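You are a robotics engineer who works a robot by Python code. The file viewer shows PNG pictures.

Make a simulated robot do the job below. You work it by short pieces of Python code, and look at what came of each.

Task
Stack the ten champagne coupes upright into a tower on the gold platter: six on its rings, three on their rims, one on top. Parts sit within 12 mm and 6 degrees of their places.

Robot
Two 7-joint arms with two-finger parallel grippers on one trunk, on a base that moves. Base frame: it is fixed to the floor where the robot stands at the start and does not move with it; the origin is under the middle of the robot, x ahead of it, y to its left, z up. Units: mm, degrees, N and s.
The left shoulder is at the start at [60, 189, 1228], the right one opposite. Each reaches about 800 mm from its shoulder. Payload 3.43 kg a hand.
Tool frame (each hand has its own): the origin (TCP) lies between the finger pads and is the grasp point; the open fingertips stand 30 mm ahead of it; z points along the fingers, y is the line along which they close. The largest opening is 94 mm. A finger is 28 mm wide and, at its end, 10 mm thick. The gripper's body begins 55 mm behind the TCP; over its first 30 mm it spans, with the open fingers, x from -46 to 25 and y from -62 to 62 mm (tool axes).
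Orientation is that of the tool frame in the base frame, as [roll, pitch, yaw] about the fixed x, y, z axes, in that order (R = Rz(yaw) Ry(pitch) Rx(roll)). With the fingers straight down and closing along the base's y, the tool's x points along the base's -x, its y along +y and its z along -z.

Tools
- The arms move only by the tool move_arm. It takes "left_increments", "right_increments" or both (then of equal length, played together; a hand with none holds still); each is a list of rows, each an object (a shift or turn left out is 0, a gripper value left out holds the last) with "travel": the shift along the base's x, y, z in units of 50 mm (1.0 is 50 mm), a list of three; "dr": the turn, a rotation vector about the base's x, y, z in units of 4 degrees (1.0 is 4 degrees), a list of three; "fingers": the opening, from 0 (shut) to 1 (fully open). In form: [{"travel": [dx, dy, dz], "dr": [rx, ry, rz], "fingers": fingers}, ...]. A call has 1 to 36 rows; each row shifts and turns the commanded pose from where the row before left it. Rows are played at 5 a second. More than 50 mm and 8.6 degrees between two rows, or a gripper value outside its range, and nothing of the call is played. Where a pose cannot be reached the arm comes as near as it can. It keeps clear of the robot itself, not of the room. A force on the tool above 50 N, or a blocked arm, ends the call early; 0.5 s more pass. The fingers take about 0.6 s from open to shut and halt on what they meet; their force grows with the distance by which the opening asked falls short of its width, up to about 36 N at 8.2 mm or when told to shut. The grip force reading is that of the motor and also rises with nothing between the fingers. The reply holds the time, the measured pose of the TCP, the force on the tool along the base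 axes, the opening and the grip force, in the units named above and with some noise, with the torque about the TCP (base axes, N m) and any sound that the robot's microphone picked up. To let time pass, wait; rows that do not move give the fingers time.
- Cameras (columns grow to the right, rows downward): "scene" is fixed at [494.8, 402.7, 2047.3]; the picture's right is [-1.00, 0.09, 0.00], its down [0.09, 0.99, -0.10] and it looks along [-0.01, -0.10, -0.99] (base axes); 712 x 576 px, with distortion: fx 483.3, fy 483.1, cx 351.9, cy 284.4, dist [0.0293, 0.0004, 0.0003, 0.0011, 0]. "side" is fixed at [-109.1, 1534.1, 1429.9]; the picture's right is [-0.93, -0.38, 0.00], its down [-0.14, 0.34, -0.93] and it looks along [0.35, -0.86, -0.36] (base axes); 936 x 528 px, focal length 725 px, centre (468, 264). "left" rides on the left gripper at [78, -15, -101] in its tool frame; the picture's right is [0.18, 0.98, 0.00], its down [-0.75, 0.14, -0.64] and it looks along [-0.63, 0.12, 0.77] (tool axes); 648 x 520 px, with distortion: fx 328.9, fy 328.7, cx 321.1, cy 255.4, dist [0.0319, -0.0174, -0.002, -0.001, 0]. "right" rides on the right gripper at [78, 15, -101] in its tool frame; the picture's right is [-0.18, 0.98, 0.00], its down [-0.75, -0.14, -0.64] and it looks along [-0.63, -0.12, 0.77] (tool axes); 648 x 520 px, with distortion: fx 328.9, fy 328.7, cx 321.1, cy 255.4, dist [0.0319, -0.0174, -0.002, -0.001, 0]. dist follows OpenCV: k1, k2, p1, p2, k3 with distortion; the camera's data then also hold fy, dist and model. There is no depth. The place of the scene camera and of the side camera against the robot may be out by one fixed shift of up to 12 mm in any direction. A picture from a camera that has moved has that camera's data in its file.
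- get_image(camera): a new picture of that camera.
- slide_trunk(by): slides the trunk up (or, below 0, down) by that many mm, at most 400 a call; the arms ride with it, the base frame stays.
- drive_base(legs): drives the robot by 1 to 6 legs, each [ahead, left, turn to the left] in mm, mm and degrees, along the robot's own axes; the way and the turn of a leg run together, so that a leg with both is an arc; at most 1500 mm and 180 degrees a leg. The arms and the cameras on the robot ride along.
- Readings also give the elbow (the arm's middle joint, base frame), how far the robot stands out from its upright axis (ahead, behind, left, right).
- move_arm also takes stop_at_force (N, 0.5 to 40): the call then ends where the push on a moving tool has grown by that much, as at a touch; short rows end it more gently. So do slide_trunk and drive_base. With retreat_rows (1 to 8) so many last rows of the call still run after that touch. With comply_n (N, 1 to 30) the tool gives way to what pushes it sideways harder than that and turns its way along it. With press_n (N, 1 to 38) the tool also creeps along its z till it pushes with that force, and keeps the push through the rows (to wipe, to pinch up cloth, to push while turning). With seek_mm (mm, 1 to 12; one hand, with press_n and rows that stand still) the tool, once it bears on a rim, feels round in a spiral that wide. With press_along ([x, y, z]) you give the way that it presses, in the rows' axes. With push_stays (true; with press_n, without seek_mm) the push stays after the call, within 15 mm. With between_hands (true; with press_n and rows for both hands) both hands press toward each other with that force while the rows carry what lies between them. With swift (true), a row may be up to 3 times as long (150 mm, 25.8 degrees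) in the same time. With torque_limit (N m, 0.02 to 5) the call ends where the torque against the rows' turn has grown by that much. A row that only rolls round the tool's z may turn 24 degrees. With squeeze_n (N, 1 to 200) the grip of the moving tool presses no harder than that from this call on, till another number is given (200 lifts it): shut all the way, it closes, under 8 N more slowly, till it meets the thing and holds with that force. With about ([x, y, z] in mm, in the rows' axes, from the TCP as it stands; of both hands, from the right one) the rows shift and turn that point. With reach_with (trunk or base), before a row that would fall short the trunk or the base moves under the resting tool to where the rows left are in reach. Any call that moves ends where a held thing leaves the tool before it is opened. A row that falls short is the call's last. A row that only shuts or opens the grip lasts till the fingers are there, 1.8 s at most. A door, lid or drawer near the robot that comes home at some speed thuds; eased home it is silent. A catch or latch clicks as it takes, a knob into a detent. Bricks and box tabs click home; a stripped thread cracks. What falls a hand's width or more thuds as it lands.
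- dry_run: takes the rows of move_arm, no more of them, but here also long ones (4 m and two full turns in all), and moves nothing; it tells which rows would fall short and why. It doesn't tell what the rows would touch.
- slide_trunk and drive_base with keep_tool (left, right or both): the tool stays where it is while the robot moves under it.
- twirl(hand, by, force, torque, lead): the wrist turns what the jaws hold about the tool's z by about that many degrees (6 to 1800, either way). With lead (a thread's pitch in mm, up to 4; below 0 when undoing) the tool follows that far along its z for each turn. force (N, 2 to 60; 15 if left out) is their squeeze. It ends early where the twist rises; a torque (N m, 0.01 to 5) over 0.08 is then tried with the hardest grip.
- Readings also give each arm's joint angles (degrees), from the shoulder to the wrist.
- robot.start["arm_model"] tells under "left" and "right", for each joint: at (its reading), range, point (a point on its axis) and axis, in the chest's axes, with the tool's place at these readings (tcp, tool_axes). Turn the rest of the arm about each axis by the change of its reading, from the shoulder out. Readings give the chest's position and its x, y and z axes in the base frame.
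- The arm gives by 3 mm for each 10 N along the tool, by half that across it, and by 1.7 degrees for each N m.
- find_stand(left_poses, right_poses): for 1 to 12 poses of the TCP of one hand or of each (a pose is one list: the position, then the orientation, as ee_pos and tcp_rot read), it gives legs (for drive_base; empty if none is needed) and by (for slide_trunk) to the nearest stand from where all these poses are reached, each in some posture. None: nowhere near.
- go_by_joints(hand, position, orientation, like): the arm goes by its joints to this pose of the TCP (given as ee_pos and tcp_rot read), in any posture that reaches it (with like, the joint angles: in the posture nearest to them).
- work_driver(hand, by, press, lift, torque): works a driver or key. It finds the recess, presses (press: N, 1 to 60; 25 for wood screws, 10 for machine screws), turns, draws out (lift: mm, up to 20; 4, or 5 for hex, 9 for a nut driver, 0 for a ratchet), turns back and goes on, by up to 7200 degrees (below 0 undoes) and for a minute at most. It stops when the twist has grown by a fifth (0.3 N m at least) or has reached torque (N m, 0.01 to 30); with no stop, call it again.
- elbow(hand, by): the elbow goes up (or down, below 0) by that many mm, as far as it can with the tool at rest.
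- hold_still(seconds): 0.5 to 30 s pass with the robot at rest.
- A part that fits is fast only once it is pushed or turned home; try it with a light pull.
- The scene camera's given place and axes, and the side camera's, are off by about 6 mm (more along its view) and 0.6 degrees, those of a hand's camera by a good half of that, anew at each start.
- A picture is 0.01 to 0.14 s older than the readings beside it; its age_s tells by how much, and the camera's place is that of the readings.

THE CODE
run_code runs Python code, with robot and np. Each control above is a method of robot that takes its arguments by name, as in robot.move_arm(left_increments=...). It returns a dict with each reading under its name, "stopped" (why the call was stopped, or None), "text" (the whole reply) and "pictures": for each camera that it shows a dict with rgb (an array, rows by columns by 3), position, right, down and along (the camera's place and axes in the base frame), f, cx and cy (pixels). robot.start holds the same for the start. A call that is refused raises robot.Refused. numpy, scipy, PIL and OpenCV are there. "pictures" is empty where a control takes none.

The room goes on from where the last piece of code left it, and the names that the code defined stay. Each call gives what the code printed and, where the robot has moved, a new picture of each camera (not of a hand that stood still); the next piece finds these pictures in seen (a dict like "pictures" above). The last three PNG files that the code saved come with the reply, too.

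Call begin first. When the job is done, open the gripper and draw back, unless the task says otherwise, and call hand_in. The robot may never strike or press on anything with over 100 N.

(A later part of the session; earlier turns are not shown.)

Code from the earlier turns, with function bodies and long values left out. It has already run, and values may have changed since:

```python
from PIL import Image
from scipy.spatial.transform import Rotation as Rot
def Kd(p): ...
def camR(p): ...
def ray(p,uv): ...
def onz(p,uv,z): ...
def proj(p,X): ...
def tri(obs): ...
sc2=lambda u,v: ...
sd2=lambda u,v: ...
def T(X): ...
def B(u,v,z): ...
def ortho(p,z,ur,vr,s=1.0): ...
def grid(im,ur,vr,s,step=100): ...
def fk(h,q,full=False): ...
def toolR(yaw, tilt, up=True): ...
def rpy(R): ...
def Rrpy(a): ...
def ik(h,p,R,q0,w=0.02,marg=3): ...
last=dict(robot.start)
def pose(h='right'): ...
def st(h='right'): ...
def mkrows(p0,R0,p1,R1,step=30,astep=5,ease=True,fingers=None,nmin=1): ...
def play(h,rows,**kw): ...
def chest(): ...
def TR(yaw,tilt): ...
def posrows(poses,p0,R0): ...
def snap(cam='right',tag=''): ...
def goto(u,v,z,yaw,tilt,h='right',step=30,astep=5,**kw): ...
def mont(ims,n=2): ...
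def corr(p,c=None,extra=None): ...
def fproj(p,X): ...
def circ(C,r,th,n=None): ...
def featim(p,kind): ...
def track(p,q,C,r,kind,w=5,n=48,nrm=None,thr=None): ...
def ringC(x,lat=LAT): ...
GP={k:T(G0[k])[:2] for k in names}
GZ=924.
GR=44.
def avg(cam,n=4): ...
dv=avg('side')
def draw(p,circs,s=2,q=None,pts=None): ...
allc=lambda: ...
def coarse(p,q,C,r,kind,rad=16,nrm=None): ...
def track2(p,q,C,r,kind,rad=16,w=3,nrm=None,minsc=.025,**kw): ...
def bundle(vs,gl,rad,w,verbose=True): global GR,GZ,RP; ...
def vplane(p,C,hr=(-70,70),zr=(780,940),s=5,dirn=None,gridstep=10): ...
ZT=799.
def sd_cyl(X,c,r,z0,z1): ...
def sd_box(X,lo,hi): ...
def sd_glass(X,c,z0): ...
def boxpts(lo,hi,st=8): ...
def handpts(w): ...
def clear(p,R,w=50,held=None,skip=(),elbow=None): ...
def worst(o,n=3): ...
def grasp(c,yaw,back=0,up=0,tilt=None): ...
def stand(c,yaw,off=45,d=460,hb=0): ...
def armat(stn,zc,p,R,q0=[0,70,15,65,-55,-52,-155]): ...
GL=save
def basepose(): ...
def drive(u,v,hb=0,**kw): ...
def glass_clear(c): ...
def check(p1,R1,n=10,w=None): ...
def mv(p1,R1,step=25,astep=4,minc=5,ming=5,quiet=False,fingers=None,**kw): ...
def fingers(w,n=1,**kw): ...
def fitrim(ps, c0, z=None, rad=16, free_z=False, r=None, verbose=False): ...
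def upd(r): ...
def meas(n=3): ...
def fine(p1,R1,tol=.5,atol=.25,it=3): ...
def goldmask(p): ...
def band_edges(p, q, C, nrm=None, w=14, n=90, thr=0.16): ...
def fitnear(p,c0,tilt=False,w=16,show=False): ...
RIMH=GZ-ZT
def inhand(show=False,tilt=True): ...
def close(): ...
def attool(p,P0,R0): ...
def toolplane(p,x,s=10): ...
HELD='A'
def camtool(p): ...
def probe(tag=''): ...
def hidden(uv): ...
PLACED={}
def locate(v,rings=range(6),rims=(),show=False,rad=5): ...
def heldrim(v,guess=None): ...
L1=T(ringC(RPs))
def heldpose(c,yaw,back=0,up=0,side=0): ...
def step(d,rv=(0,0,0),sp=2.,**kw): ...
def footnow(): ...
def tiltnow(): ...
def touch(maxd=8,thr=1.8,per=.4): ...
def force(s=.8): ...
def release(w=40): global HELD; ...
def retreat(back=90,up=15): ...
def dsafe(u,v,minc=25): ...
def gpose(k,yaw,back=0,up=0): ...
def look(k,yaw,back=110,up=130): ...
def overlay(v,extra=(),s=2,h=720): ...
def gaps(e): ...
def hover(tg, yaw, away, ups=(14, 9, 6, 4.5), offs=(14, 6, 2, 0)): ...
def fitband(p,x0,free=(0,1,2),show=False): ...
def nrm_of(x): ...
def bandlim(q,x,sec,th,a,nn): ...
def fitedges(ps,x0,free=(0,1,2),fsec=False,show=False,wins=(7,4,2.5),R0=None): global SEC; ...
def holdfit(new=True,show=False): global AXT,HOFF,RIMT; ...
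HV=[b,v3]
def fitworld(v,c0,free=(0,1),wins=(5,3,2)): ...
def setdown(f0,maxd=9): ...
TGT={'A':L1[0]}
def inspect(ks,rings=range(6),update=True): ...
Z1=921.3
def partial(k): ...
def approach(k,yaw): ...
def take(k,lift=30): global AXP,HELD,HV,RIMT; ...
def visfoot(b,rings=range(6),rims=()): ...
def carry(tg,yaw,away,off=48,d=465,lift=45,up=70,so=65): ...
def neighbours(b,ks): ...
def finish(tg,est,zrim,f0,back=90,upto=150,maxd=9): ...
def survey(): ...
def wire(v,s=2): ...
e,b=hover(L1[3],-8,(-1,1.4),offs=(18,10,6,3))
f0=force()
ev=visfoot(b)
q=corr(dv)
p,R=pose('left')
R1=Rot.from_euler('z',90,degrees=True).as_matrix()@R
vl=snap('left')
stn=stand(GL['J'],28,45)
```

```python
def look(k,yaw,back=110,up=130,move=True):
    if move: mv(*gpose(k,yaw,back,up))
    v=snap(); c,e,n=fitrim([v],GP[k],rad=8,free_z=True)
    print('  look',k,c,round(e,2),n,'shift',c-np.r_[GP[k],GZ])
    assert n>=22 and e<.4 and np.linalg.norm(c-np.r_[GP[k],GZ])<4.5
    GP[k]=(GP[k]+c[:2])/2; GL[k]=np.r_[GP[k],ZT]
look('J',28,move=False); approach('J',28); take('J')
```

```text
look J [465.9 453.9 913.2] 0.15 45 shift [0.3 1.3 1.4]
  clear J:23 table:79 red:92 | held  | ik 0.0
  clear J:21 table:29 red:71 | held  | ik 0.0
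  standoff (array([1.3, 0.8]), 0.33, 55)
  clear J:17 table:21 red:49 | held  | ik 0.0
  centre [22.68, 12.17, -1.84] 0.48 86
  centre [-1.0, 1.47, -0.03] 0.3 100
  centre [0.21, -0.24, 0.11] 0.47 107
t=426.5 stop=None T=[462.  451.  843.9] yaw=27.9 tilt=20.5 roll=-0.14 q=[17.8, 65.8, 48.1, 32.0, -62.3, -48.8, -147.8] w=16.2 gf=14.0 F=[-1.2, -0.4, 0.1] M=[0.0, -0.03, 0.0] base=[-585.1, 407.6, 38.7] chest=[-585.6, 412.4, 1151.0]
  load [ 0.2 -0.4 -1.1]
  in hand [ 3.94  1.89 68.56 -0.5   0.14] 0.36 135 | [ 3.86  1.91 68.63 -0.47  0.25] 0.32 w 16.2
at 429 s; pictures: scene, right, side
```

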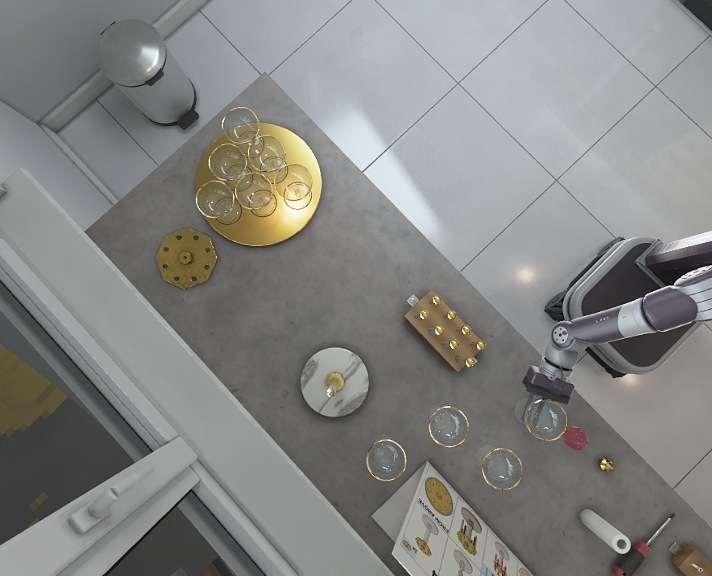

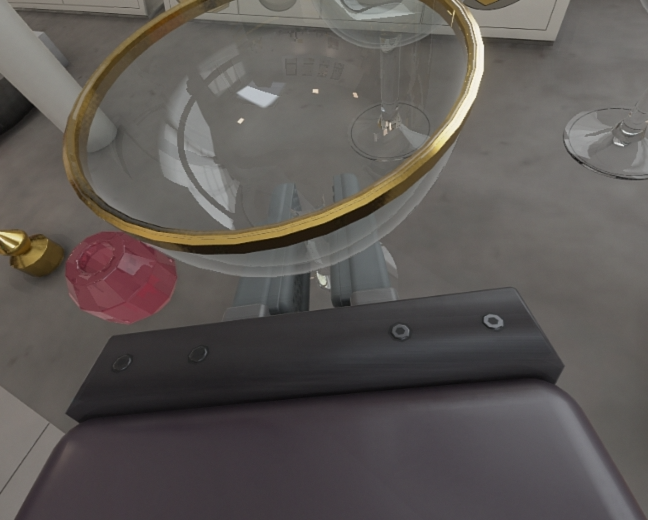

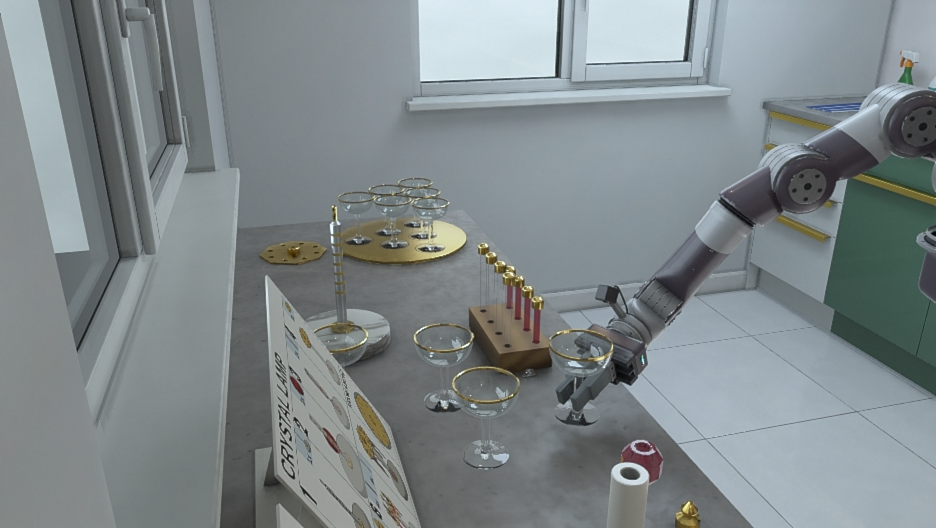

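```python
Z2f=Z1+2.03; Z2=Z2f+RIMH
L2=np.array([(L1[0]+L1[1]+L1[2])/3,(L1[2]+L1[4]+L1[5])/3,(L1[1]+L1[3]+L1[4])/3]); L2[:,2]=Z2f; print(L2)
p,R=pose(); mv(p+B(-20,-10,100),R,step=18); HV.append(snap())
stn=stand(L2[0],0,48,465); b=basepose(); print(stn)
mv(*heldpose([340,330,995],15,0,0)); HV.append(snap())
mv(*heldpose([L2[0][0]-100+b[0]-stn[0],L2[0][1]+b[1]-stn[1],995],0)); HV.append(snap())
dsafe(b[0],stn[1]); dsafe(*stn[:2]); holdfit()
mv(*heldpose(L2[0],0,45,45),step=15)
e,b=hover(L2[0],0,(-1,0),ups=(15,10,7,5),offs=(14,6,2,0)); f0=force(); print(f0); ev=visfoot(b); print('vision foot',ev,L2[0]); neighbours(b,'ABC'); overlay(b)
```

```text
[[ 605.6 -433.   923.3]
 [ 522.8 -478.6  923.3]
 [ 524.7 -384.1  923.3]]
  clear table:49 red:64 I:71 | held table:28 red:53 I:59 | ik 0.0
[ 39.1 102.5   0. ]
  clear pegs:100 I:105 red:114 | held I:91 red:92 pegs:106 | ik 0.0
  clear pegs:128 rack:186 table:217 | held pegs:111 rack:165 table:196 | ik 0.0
  drive clear pegs:179 E:189 F:192 | held pegs:157 E:167 F:170
base [-203.7  104.9    0.4]
  drive clear E:92 B:93 C:93 | held E:71 C:72 B:72
base [ 41.3 102.2   0.5]
  in hand [ 4.03  1.95 68.43 -0.5   0.14] 0.49 118 | [ 3.86  2.04 68.57 -0.57  0.45] 0.35 w 16.2
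  clear D:66 E:66 B:66 | held B:46 C:46 E:46 | ik 0.0
  clear D:43 E:43 B:43 | held B:23 C:23 E:23 | ik 0.0
   [ 575.8 -432.1  945.3] [ 0.2 -0.2]
   [ 591.1 -432.4  937.8] [ 591.3 -432.7  938.1] [ 0.3 -0.3] 
   [ 599.7 -433.6  934.1] [ 599.6 -433.2  933.6] [-0.1  0. ] 
   [ 603.1 -434.6  930.5] [ 603.4 -433.5  930.4] [-0.  0.] 
   [ 605.  -431.8  928.4] [ 605.4 -432.6  928.4] [-0.  0.] 
[ 0.3  0.2 -1.1]
  locate [0. 0. 0. 0. 0. 0.] 
vision foot [ 604.6 -431.   928.9] [ 605.6 -433.   923.3]
   nb A [-1.4  2.4] 0.85 17
   nb B [0.9 1.2] 0.2 15
   nb C [1.5 0.4] 0.53 26
at 450 s; pictures: scene, right, left, side, m.png
```

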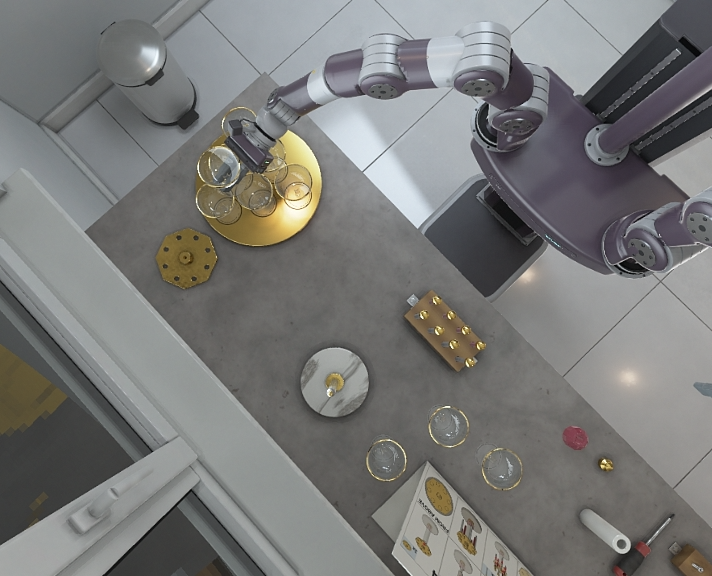

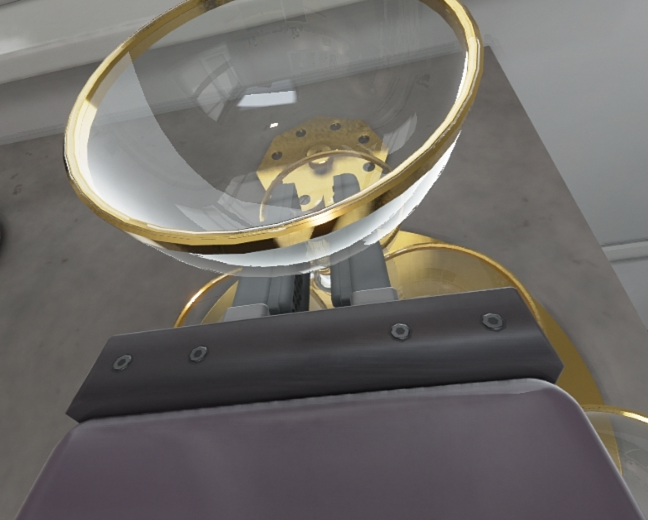

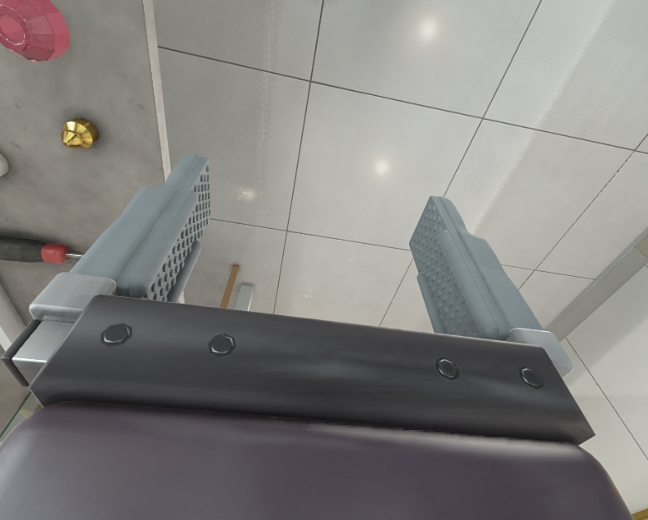

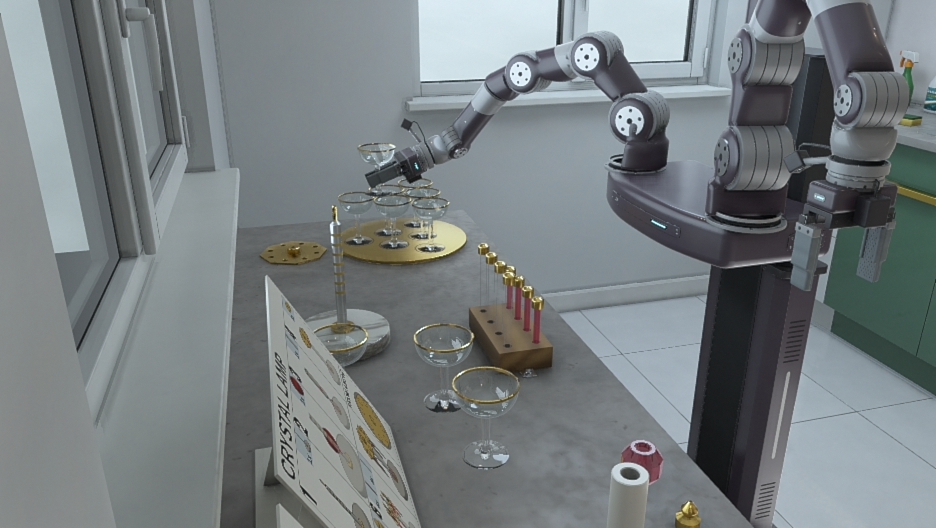

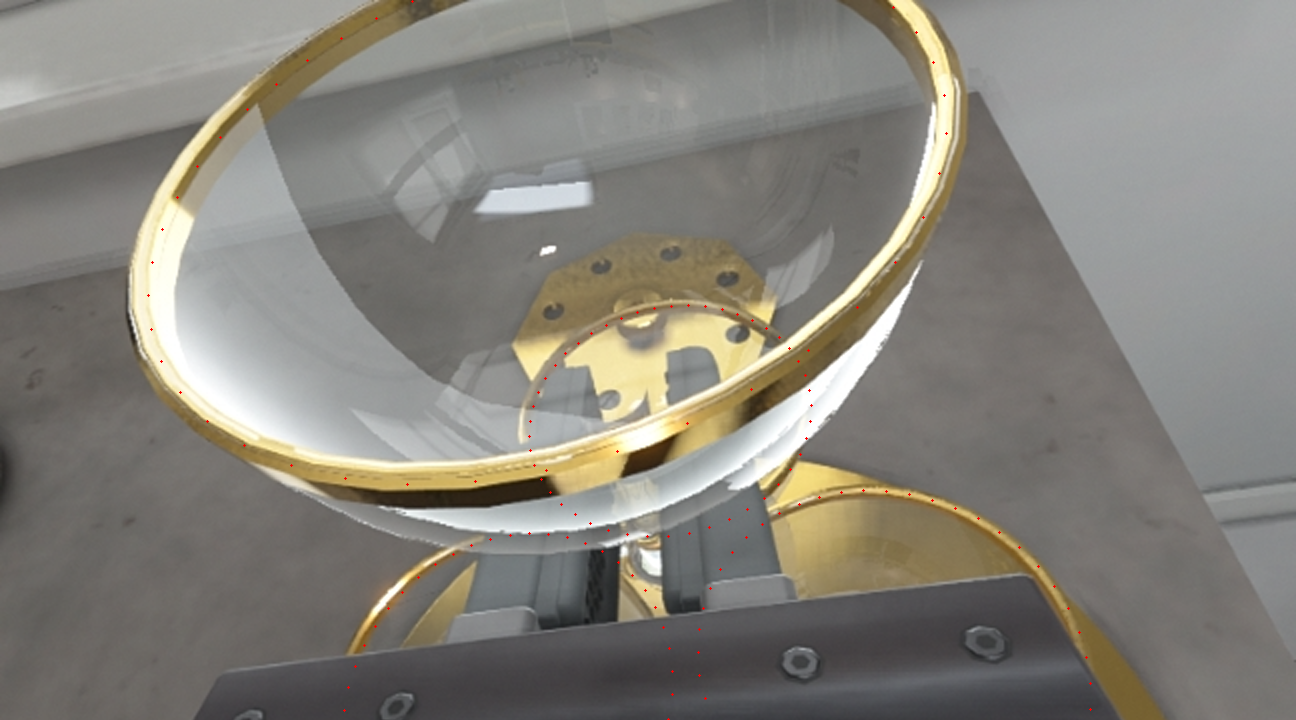

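```python
TGT['J']=L2[0]
step((.1,-.2,-1),sp=.6); touch(8,1.5,.25); f=force(1.0); print(f0,f,footnow()[0],tiltnow(),last['right_moment'])
```

```text
touch: stopped in row 19 (right hand): the force on the tool changed by as much as was asked; the commanded pose now lies on the row's line, as far along as the tool got dz -1.7 F [0.7, 0.2, 0.6]
[ 0.3  0.2 -1.1] [ 0.5 -0.3  0.4] [ 606.4 -432.   925.3] [-0.1  0.1] [0.01, 0.0, -0.02]
at 456 s; pictures: scene, right, side
```

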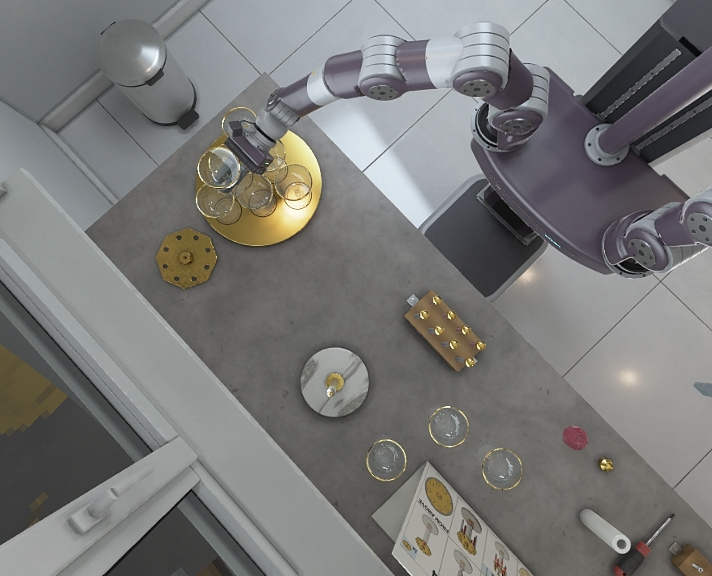

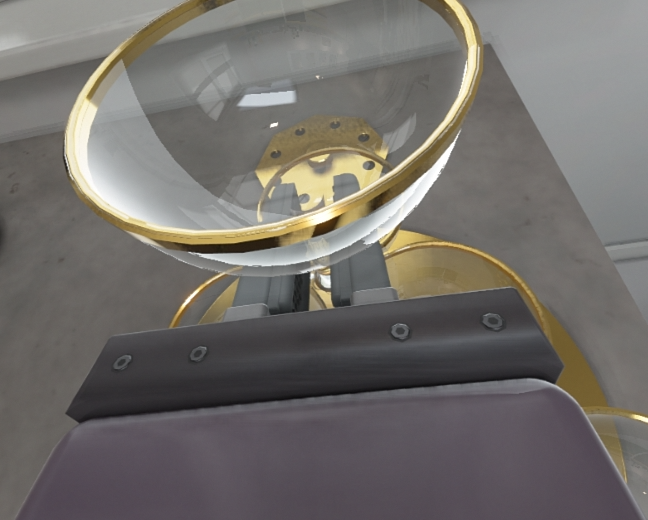

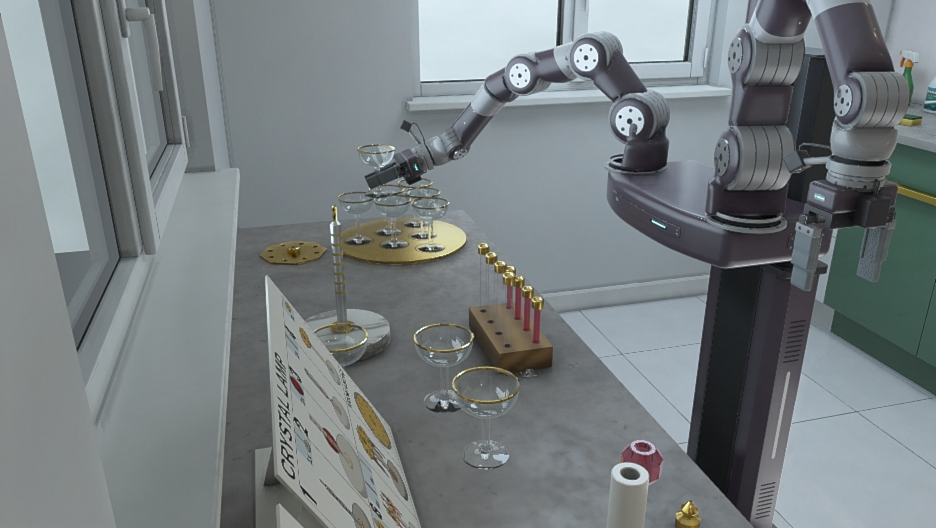

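```python
release(); PLACED['J']=np.r_[(PLACED['J'][:2]+L2[0][:2])/2,Z2]; GL['J']=PLACED['J']-[0,0,RIMH]
retreat(90,15); mv(*grasp(L2[0],0,190,120)); fingers(56); v=inspect('BCDEFJ'); print(fitworld(v,PLACED['J'],(0,1,2)),fitworld(v,PLACED['J'],(0,1,2,3,4)))
```

```text
t=458.3 stop=None T=[ 602.1 -433.2  969.1] yaw=0.0 tilt=20.9 roll=-0.39 q=[49.0, 41.6, 52.4, 45.1, -71.2, -47.7, -138.2] w=40.1 gf=0.1 F=[-0.5, 0.0, 0.4] M=[-0.04, 0.01, -0.01] base=[-33.2, 104.7, 38.8] chest=[-31.5, 105.4, 1151.4]
  clear J:7 A:23 B:23 | held  | ik 0.0
  clear J:35 B:39 E:39 | held  | ik 0.0
  locate [ 0.01 -0.47  0.06  0.03  0.01  0.01] 0:0.10(40) 1:0.11(40) 2:0.08(25) 3:0.12(17) 4:0.13(19)
   B [ 577.4 -480.1  921.3] moved [-0.3 -0.4] off target [ 0.1 -0.4] 0.61 91
   C [ 579.9 -385.1  921.3] moved [ 0.4 -0.2] off target [0.6 0.1] 0.58 68
   D [ 492.5 -525.2  921.3] moved [-1.4  0. ] off target [-2.   0.1] 0.39 61
   E [ 494.1 -431.9  921.3] moved [-0.9 -0.8] off target [-2.5 -1.1] 0.52 26
   F [ 496.9 -336.7  921.3] moved [-0.9 -0.1] off target [-1.5 -0.4] 0.35 20
   J [ 607.6 -432.6 1036.2] moved [ 1.5 -0.6] off target [2.  0.5] 0.66 177
(array([ 603.7, -432.6, 1038.6,    0. ,    0. ]), 0.4, 178) (array([ 602.3, -432.6, 1039.4,    0.4,    0.1]), 0.39, 175)
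at 466 s; pictures: scene, right, side, m.png
```

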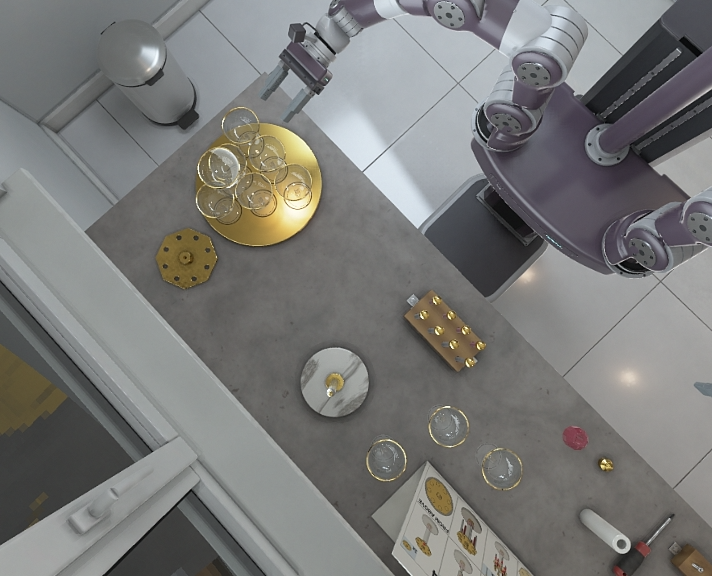

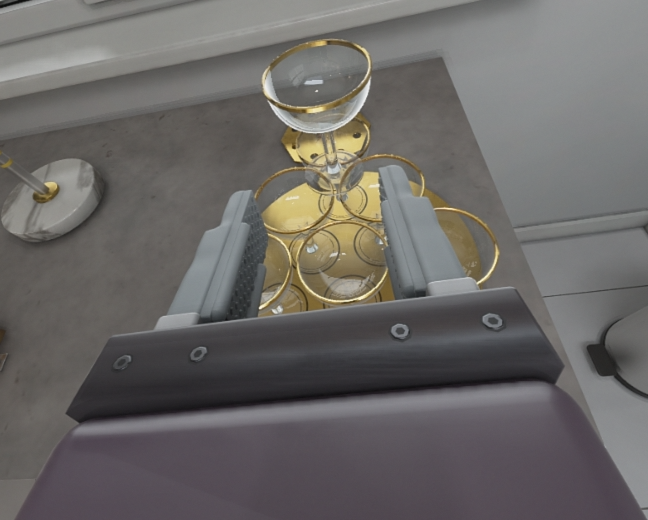

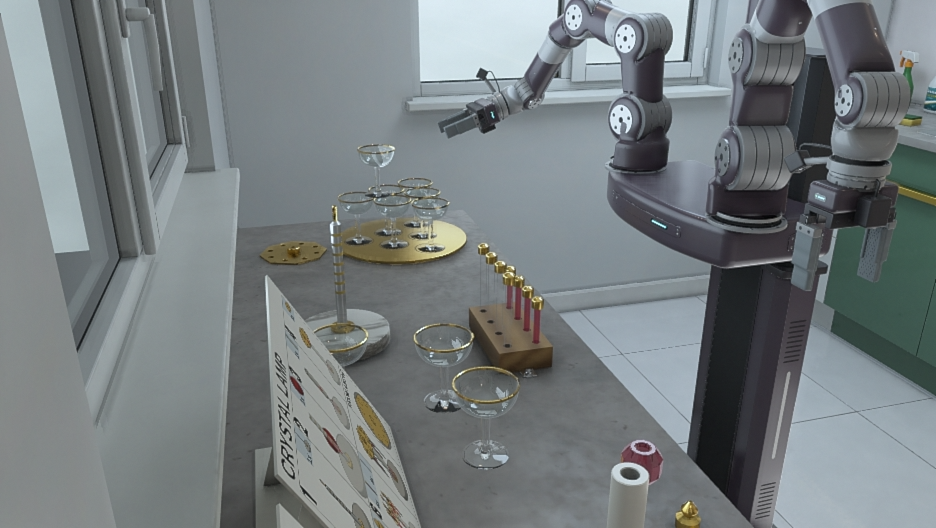

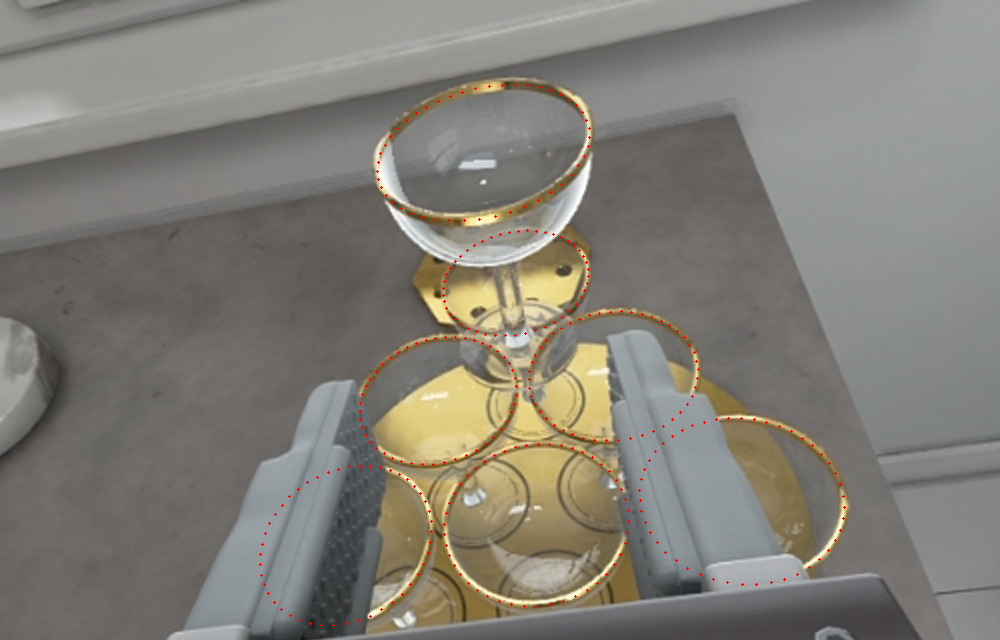

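```python
Z2=1037.6; Z2f=924.4; L2[:,2]=Z2f
PLACED['J']=np.array([605.4,-432.6,Z2]); GL['J']=PLACED['J']-[0,0,RIMH]
stn=stand(GL['I'],18,42); print(stn)
dsafe(stn[0],basepose()[1]); dsafe(*stn[:2]); survey()
mv(*gpose('I',12,200,210))
look('I',18); approach('I',18); take('I')
```

```text
[-56.9 788.    0. ]
  drive clear J:128 E:143 D:145 | held 
base [-55.5 103.2   0.4]
  drive clear pegs:171 E:179 F:181 | held 
base [-57.2 793.1   0.3]
  survey G:0.1,-0.1(30) H:-0.1,-0.3(41) I:-0.0,0.3(34)
  clear pegs:132 I:179 red:180 | held  | ik 0.0
  clear I:60 G:86 pegs:95 | held  | ik 0.0
  look I [610.1 473.6 911.8] 0.19 42 shift [ 1.  2. -0.]
  clear I:23 red:59 G:67 | held  | ik 0.0
  clear I:22 table:29 red:54 | held  | ik 0.0
  standoff (array([-0.1, -0.1]), 0.57, 55)
  clear I:17 table:21 G:53 | held  | ik 0.0
  centre [25.01, 6.99, -2.01] 0.35 81
  centre [-0.61, -0.56, -0.55] 0.32 101
t=488.0 stop=None T=[607.6 471.  842.8] yaw=17.9 tilt=20.3 roll=-0.31 q=[25.2, 67.3, 47.4, 29.6, -60.5, -46.9, -147.0] w=16.2 gf=13.8 F=[-0.2, -0.3, 0.8] M=[-0.01, 0.0, 0.03] base=[-534.8, 588.3, 38.8] chest=[-535.7, 589.2, 1150.1]
  load [ 0.2  0.1 -1.5]
  in hand [ 3.08  2.01 68.57 -0.3   0.31] 0.44 121 | [ 3.13  2.02 68.55 -0.39  0.32] 0.41 w 16.2
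at 490 s; pictures: scene, right, left, side
```

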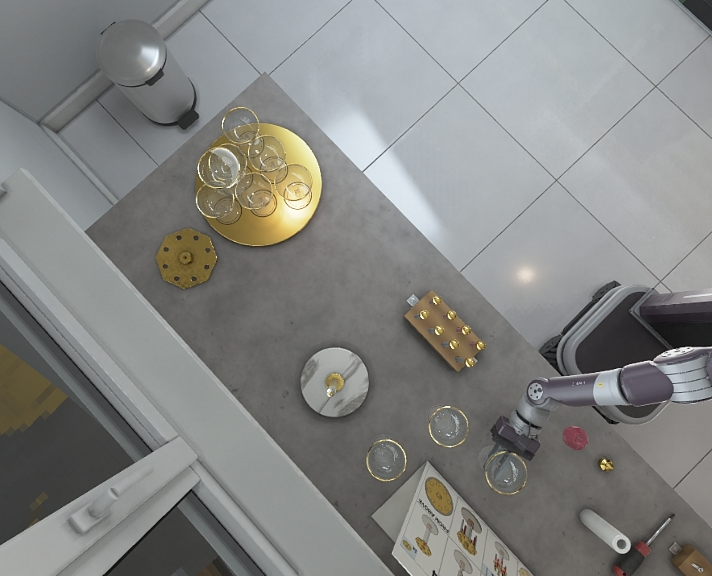

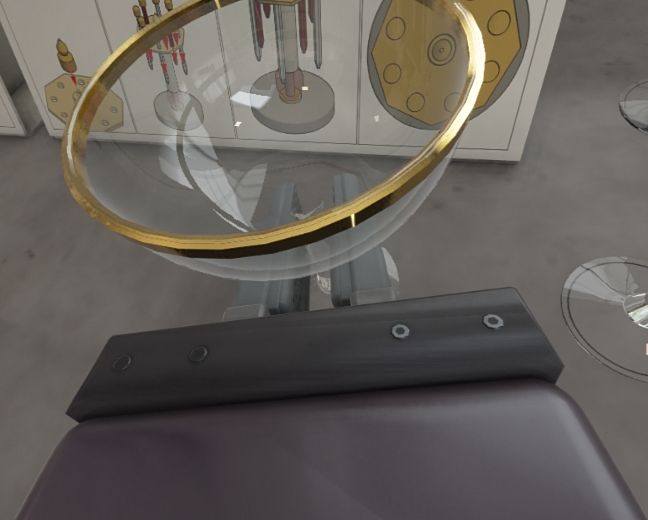

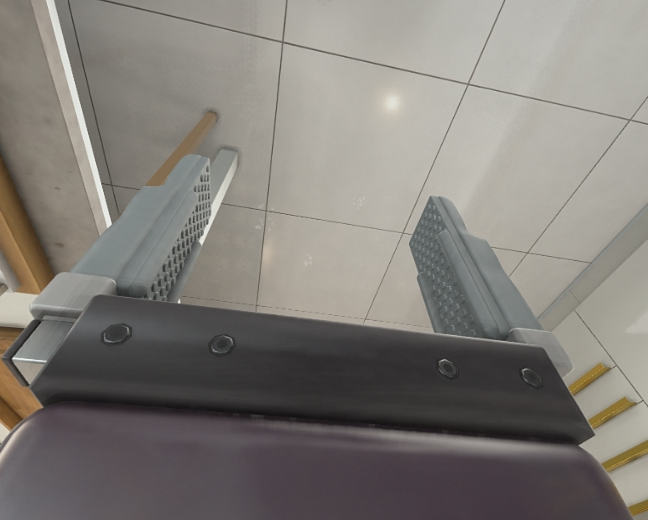

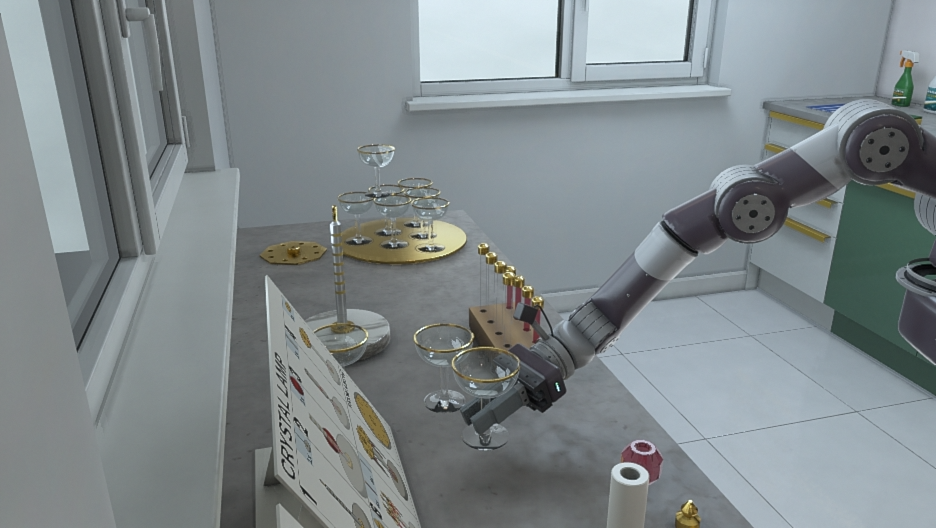

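```python
def bring(tg,yaw,zc,off=48,ub=-170,so=100):
    stn=stand(tg,yaw,off,465); print(stn)
    dsafe(ub,basepose()[1]); b=basepose()
    mv(*heldpose([tg[0]-so+b[0]-stn[0],tg[1]+b[1]-stn[1],zc],yaw)); HV.append(snap())
    dsafe(b[0],stn[1]); HV.append(snap()); dsafe(*stn[:2]); holdfit()
mv(*heldpose([575,472,930],15),step=15); HV.append(snap())
mv(*heldpose([530,440,1020],10),step=20); HV.append(snap())
bring(L2[1],0,1000)
mv(*heldpose(L2[1]+[0,-15,0],0,55,45),step=15)
e,b=hover(L2[1],0,(-1,-.5),ups=(15,10,7,5),offs=(16,9,5,2)); f0=force(); print(f0); neighbours(b,'JB'); overlay(b)
```

```text
clear G:41 table:51 red:55 | held table:31 G:65 card:72 | ik 0.0
  clear G:89 red:103 card:118 | held G:83 card:107 table:130 | ik 0.0
[-43.7  57.    0. ]
  drive clear pegs:128 G:150 card:165 | held G:131 pegs:156 card:164
base [-172.2  795.6    0.2]
  clear pegs:138 red:196 rack:198 | held pegs:120 red:173 rack:177 | ik 0.0
  drive clear pegs:157 E:170 D:170 | held pegs:135 E:148 F:150
base [-172.9   52.4    0.2]
  drive clear D:100 E:101 J:112 | held D:79 E:79 B:111
base [-40.5  54.6   0.2]
  in hand [ 3.16  2.   68.48 -0.3   0.31] 0.31 108 | [ 3.11  1.99 68.53 -0.2   0.34] 0.32 w 16.2
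  clear D:68 E:68 J:73 | held D:47 E:47 B:57 | ik 0.0
  clear D:45 E:45 B:48 | held D:24 E:24 B:24 | ik 0.0
   [ 495.  -493.1  946. ] [-0.1  0. ]
   [ 507.6 -486.   940.1] [ 508.  -485.9  939.7] [-0.1  0. ] J:20.0
   [ 514.9 -481.6  932.8] [ 514.8 -482.3  933.9] [-0.1  0. ] J:12.3
   [ 517.8 -480.1  930.8] [ 518.2 -480.6  931.2] [-0.1  0. ] J:8.6
   [ 521.3 -479.3  930.6] [ 521.1 -479.4  929.8] [-0.1  0. ] J:5.4
[-0.  -0.1 -1.2]
   nb J [1.2 2.3] 0.59 32
   nb B [1.6 0.5] 0.43 33
at 513 s; pictures: scene, right, left, side, m.png
```

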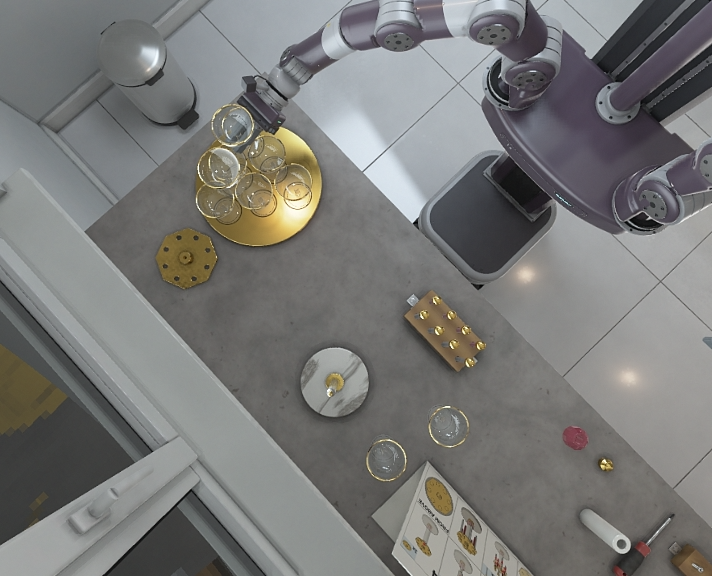

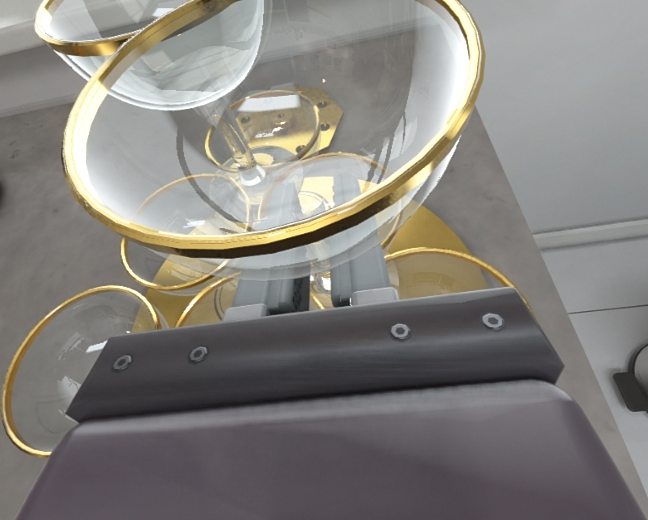

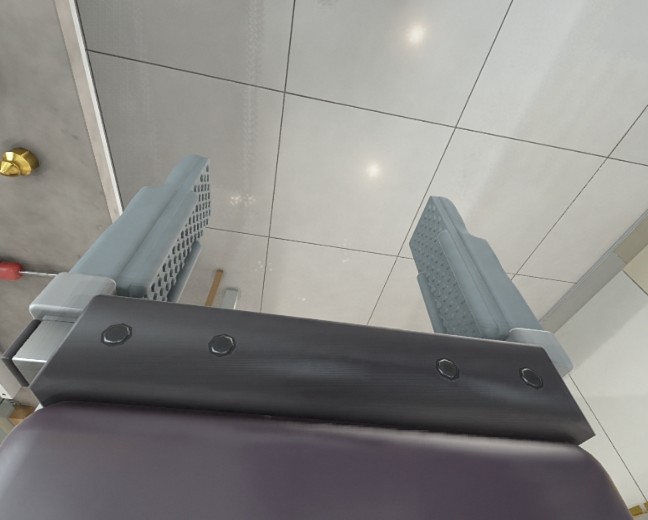

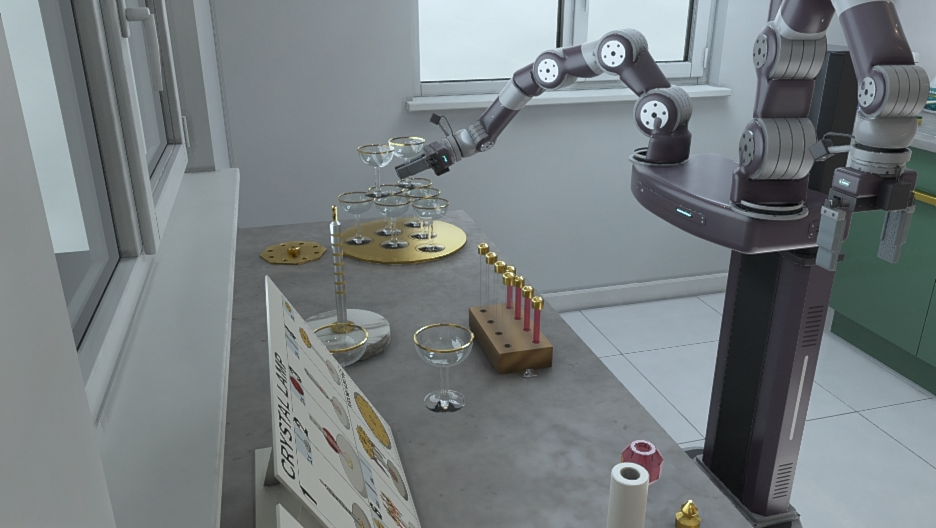

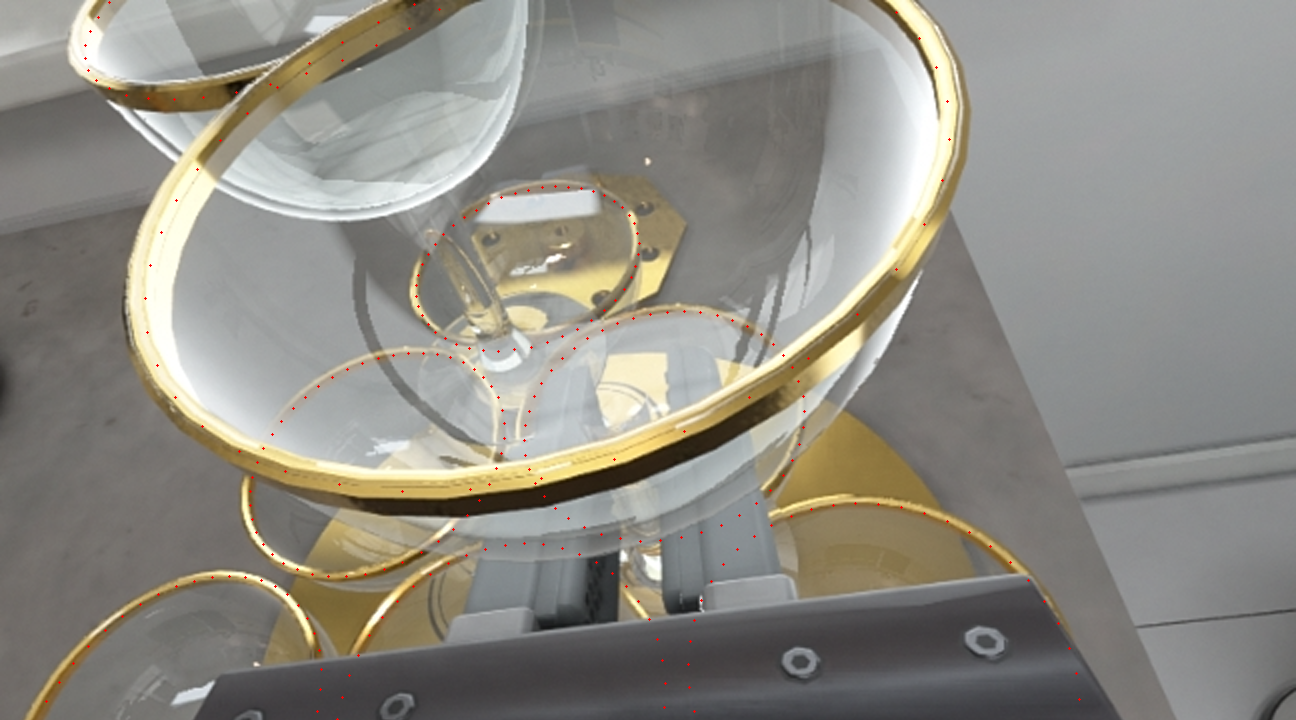

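```python
def finish2(tg,est,zrim,f0,back=88):
    k=HELD; TGT[k]=np.array(tg); d=np.r_[tg[:2]-est[:2],-1]; assert np.linalg.norm(d)<5
    r=step(d,sp=.8,stop_at_force=2); assert not r['stopped']
    touch(8,1.5,.25); f=force(1.0); ft=footnow()[0]; print('  force',f0,'->',f,'foot',ft,tiltnow())
    assert -.55<f[2]<2.5 and np.hypot(*f[:2])<1.3 and abs(ft[2]-tg[2])<3
    release(); PLACED[k]=np.r_[(PLACED[k][:2]+tg[:2])/2,zrim]; GL[k]=PLACED[k]-[0,0,RIMH]
    retreat(back,15)
def inspect2(ks,show=True):
    v=snap(); locate(v)
    for k in ks:
        x,e,n=fitworld(v,PLACED[k]); x3,e3,n3=fitworld(v,PLACED[k],(0,1,2))
        if x is None or x3 is None: print('  ',k,'not seen'); continue
        print('  ',k,'off target',x[:2]-TGT[k][:2],e,n,'| free z',x3[:3]-np.r_[TGT[k][:2],PLACED[k][2]],e3)
    if show: Image.fromarray(draw(v,[(B(*PLACED[k]),GR) for k in PLACED],2,q=corr(v,extra=v['ex']))[:640,150:1150]).save('m.png')
    return v
finish2(L2[1],e,Z2,f0)
mv(*grasp([525,-450,Z2f],0,150,140)); fingers(56); v=inspect2('DFIJ')
```

```text
touch: stopped in row 27 (right hand): the force on the tool changed by as much as was asked; the commanded pose now lies on the row's line, as far along as the tool got dz -3.9 F [-0.1, 0.3, 1.1]
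  force [-0.  -0.1 -1.2] -> [ 0.2 -0.1  0.3] foot [ 523.1 -479.   924.7] [0. 0.]
t=522.9 stop=None T=[ 520.1 -480.7  968.7] yaw=0.3 tilt=20.4 roll=-0.38 q=[48.6, 41.6, 53.1, 44.0, -71.5, -47.9, -137.8] w=40.4 gf=0.0 F=[0.3, -0.2, 0.1] M=[-0.01, 0.01, 0.03] base=[-67.1, 18.4, 38.5] chest=[-67.5, 18.2, 1151.6]
  clear I:8 D:22 B:23 | held  | ik 0.0
  clear I:32 D:39 E:39 | held  | ik 0.0
  locate [ 0.49  0.22 -0.14 -0.01  0.05  0.02] 0:0.44(40) 1:0.14(43) 2:0.10(22) 3:0.06(25) 4:0.02(26)
   D off target [-1.9  0.2] 0.59 59 | free z [-13.3   6.6  17.3] 0.52
   F off target [-0.1 -2. ] 0.48 16 | free z [-19.7  -9.8  31.6] 0.26
   I off target [-0.7 -0.3] 0.59 153 | free z [-2.1  0.1  1.4] 0.59
   J off target [-0.7  0.9] 0.42 171 | free z [-2.   0.7  0.8] 0.41
at 530 s; pictures: scene, right, side, m.png
```

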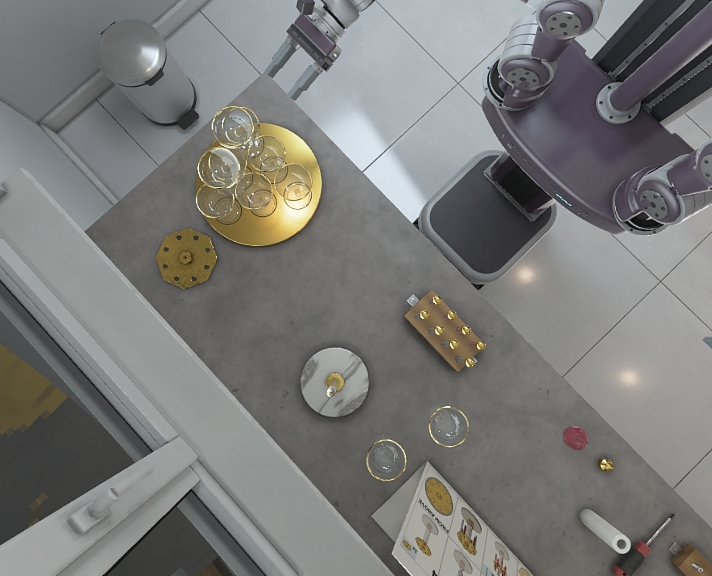

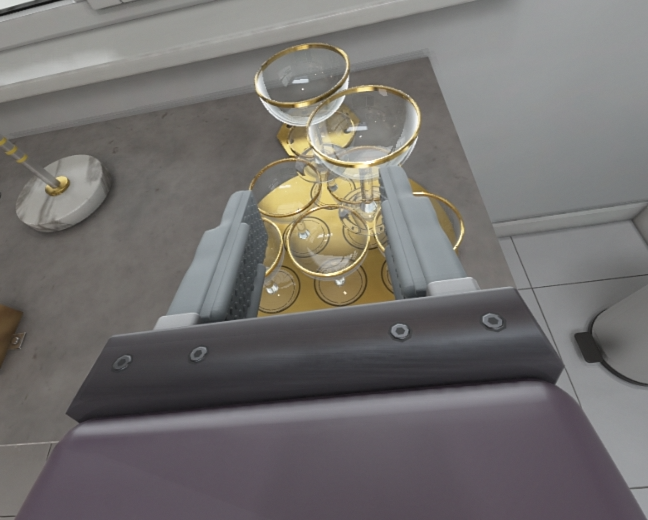

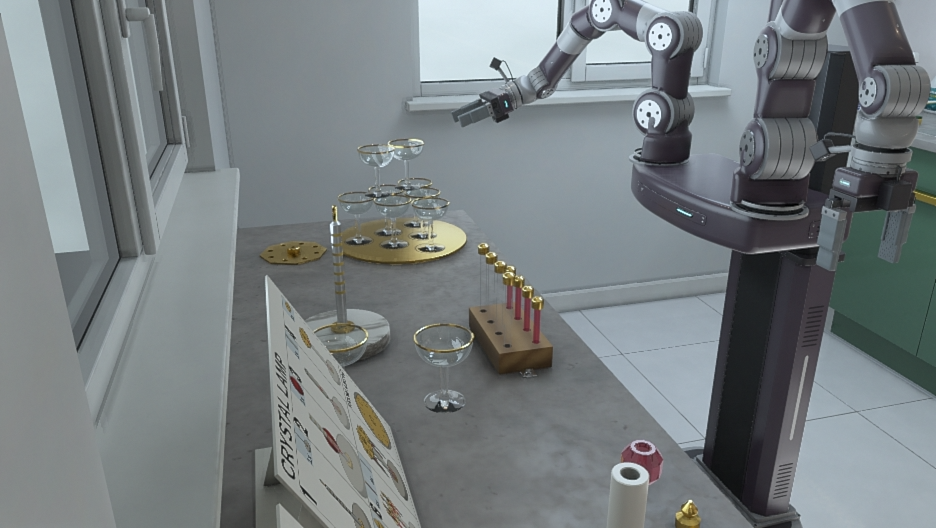

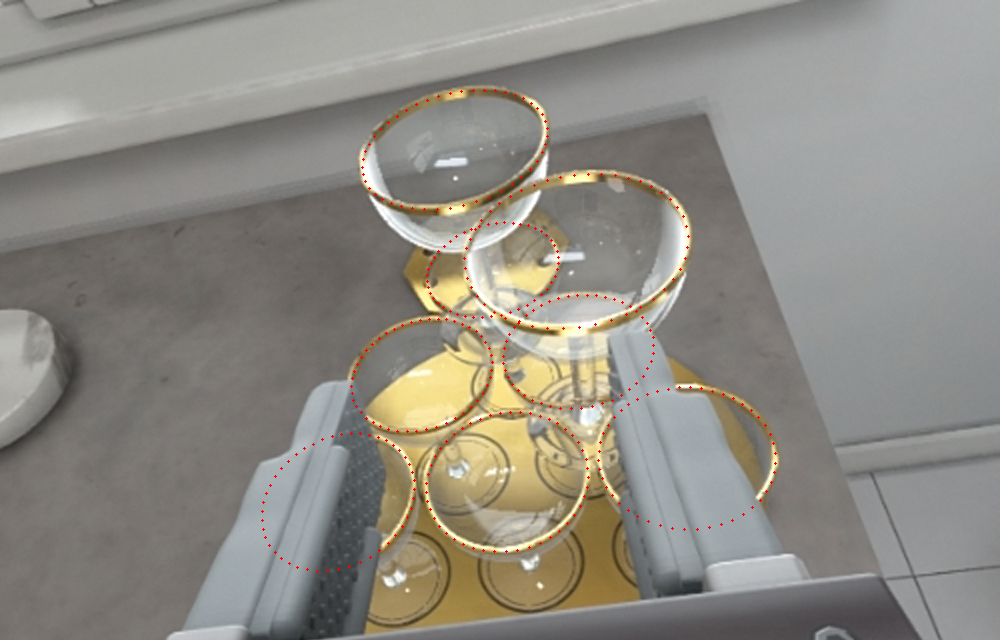

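```python
PLACED['J'][:2]=(605.0,-432.4); PLACED['I'][:2]=(522.4,-478.8)
for k in 'JI': GL[k]=PLACED[k]-[0,0,RIMH]
for yaw in(-14,-18,-22):
    stn=stand(GL['G'],yaw,34)
    for back,up in [(0,0),(75,10),(92,60)]:
        p,R=gpose('G',yaw,back,up); q,e_,el=armat(stn,1150,p,R); print(yaw,stn,back,q.round(),worst(clear(p,R,56,elbow=el),4))
stn=stand(GL['G'],-20,34)
dsafe(-60,basepose()[1]); dsafe(-60,stn[1]); dsafe(*stn[:2]); survey()
```

```text
-14 [ 73.  903.3   0. ] 0 [  48.   77.   16.   60.  -44.  -50. -161.] G:9 rack:14 table:19 pegs:28
-14 [ 73.  903.3   0. ] 75 [  54.   64.   30.   72.  -45.  -59. -169.] rack:17 table:29 G:32 pegs:34
-14 [ 73.  903.3   0. ] 92 [  56.   53.   32.   81.  -47.  -60. -169.] G:23 pegs:39 rack:46 table:79
-18 [101.3 937.1   0. ] 0 [  52.   77.   16.   60.  -44.  -50. -161.] G:9 table:19 rack:20 pegs:34
-18 [101.3 937.1   0. ] 75 [  58.   64.   30.   72.  -45.  -59. -169.] rack:23 table:29 G:32 pegs:43
-18 [101.3 937.1   0. ] 92 [  60.   53.   32.   81.  -47.  -60. -169.] G:23 pegs:48 rack:55 table:79
-22 [132.  968.9   0. ] 0 [  56.   77.   16.   60.  -44.  -50. -161.] G:9 table:19 rack:26 pegs:40
-22 [132.  968.9   0. ] 75 [  62.   64.   30.   72.  -45.  -59. -169.] table:29 rack:32 G:32 pegs:52
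-22 [132.  968.9   0. ] 92 [  64.   53.   32.   81.  -47.  -60. -169.] G:23 pegs:56 rack:59 table:79
  drive clear I:94 J:171 E:171 | held 
base [-60.6  56.4   0.2]
  drive clear I:111 pegs:160 E:179 | held 
base [-51.6 927.2  -1. ]
  drive clear pegs:170 card:180 G:185 | held 
base [116.2 954.9  -1.2]
  survey G:0.1,-0.0(26) H:-0.1,-0.3(39)
at 538 s; pictures: scene, right, left, side
```

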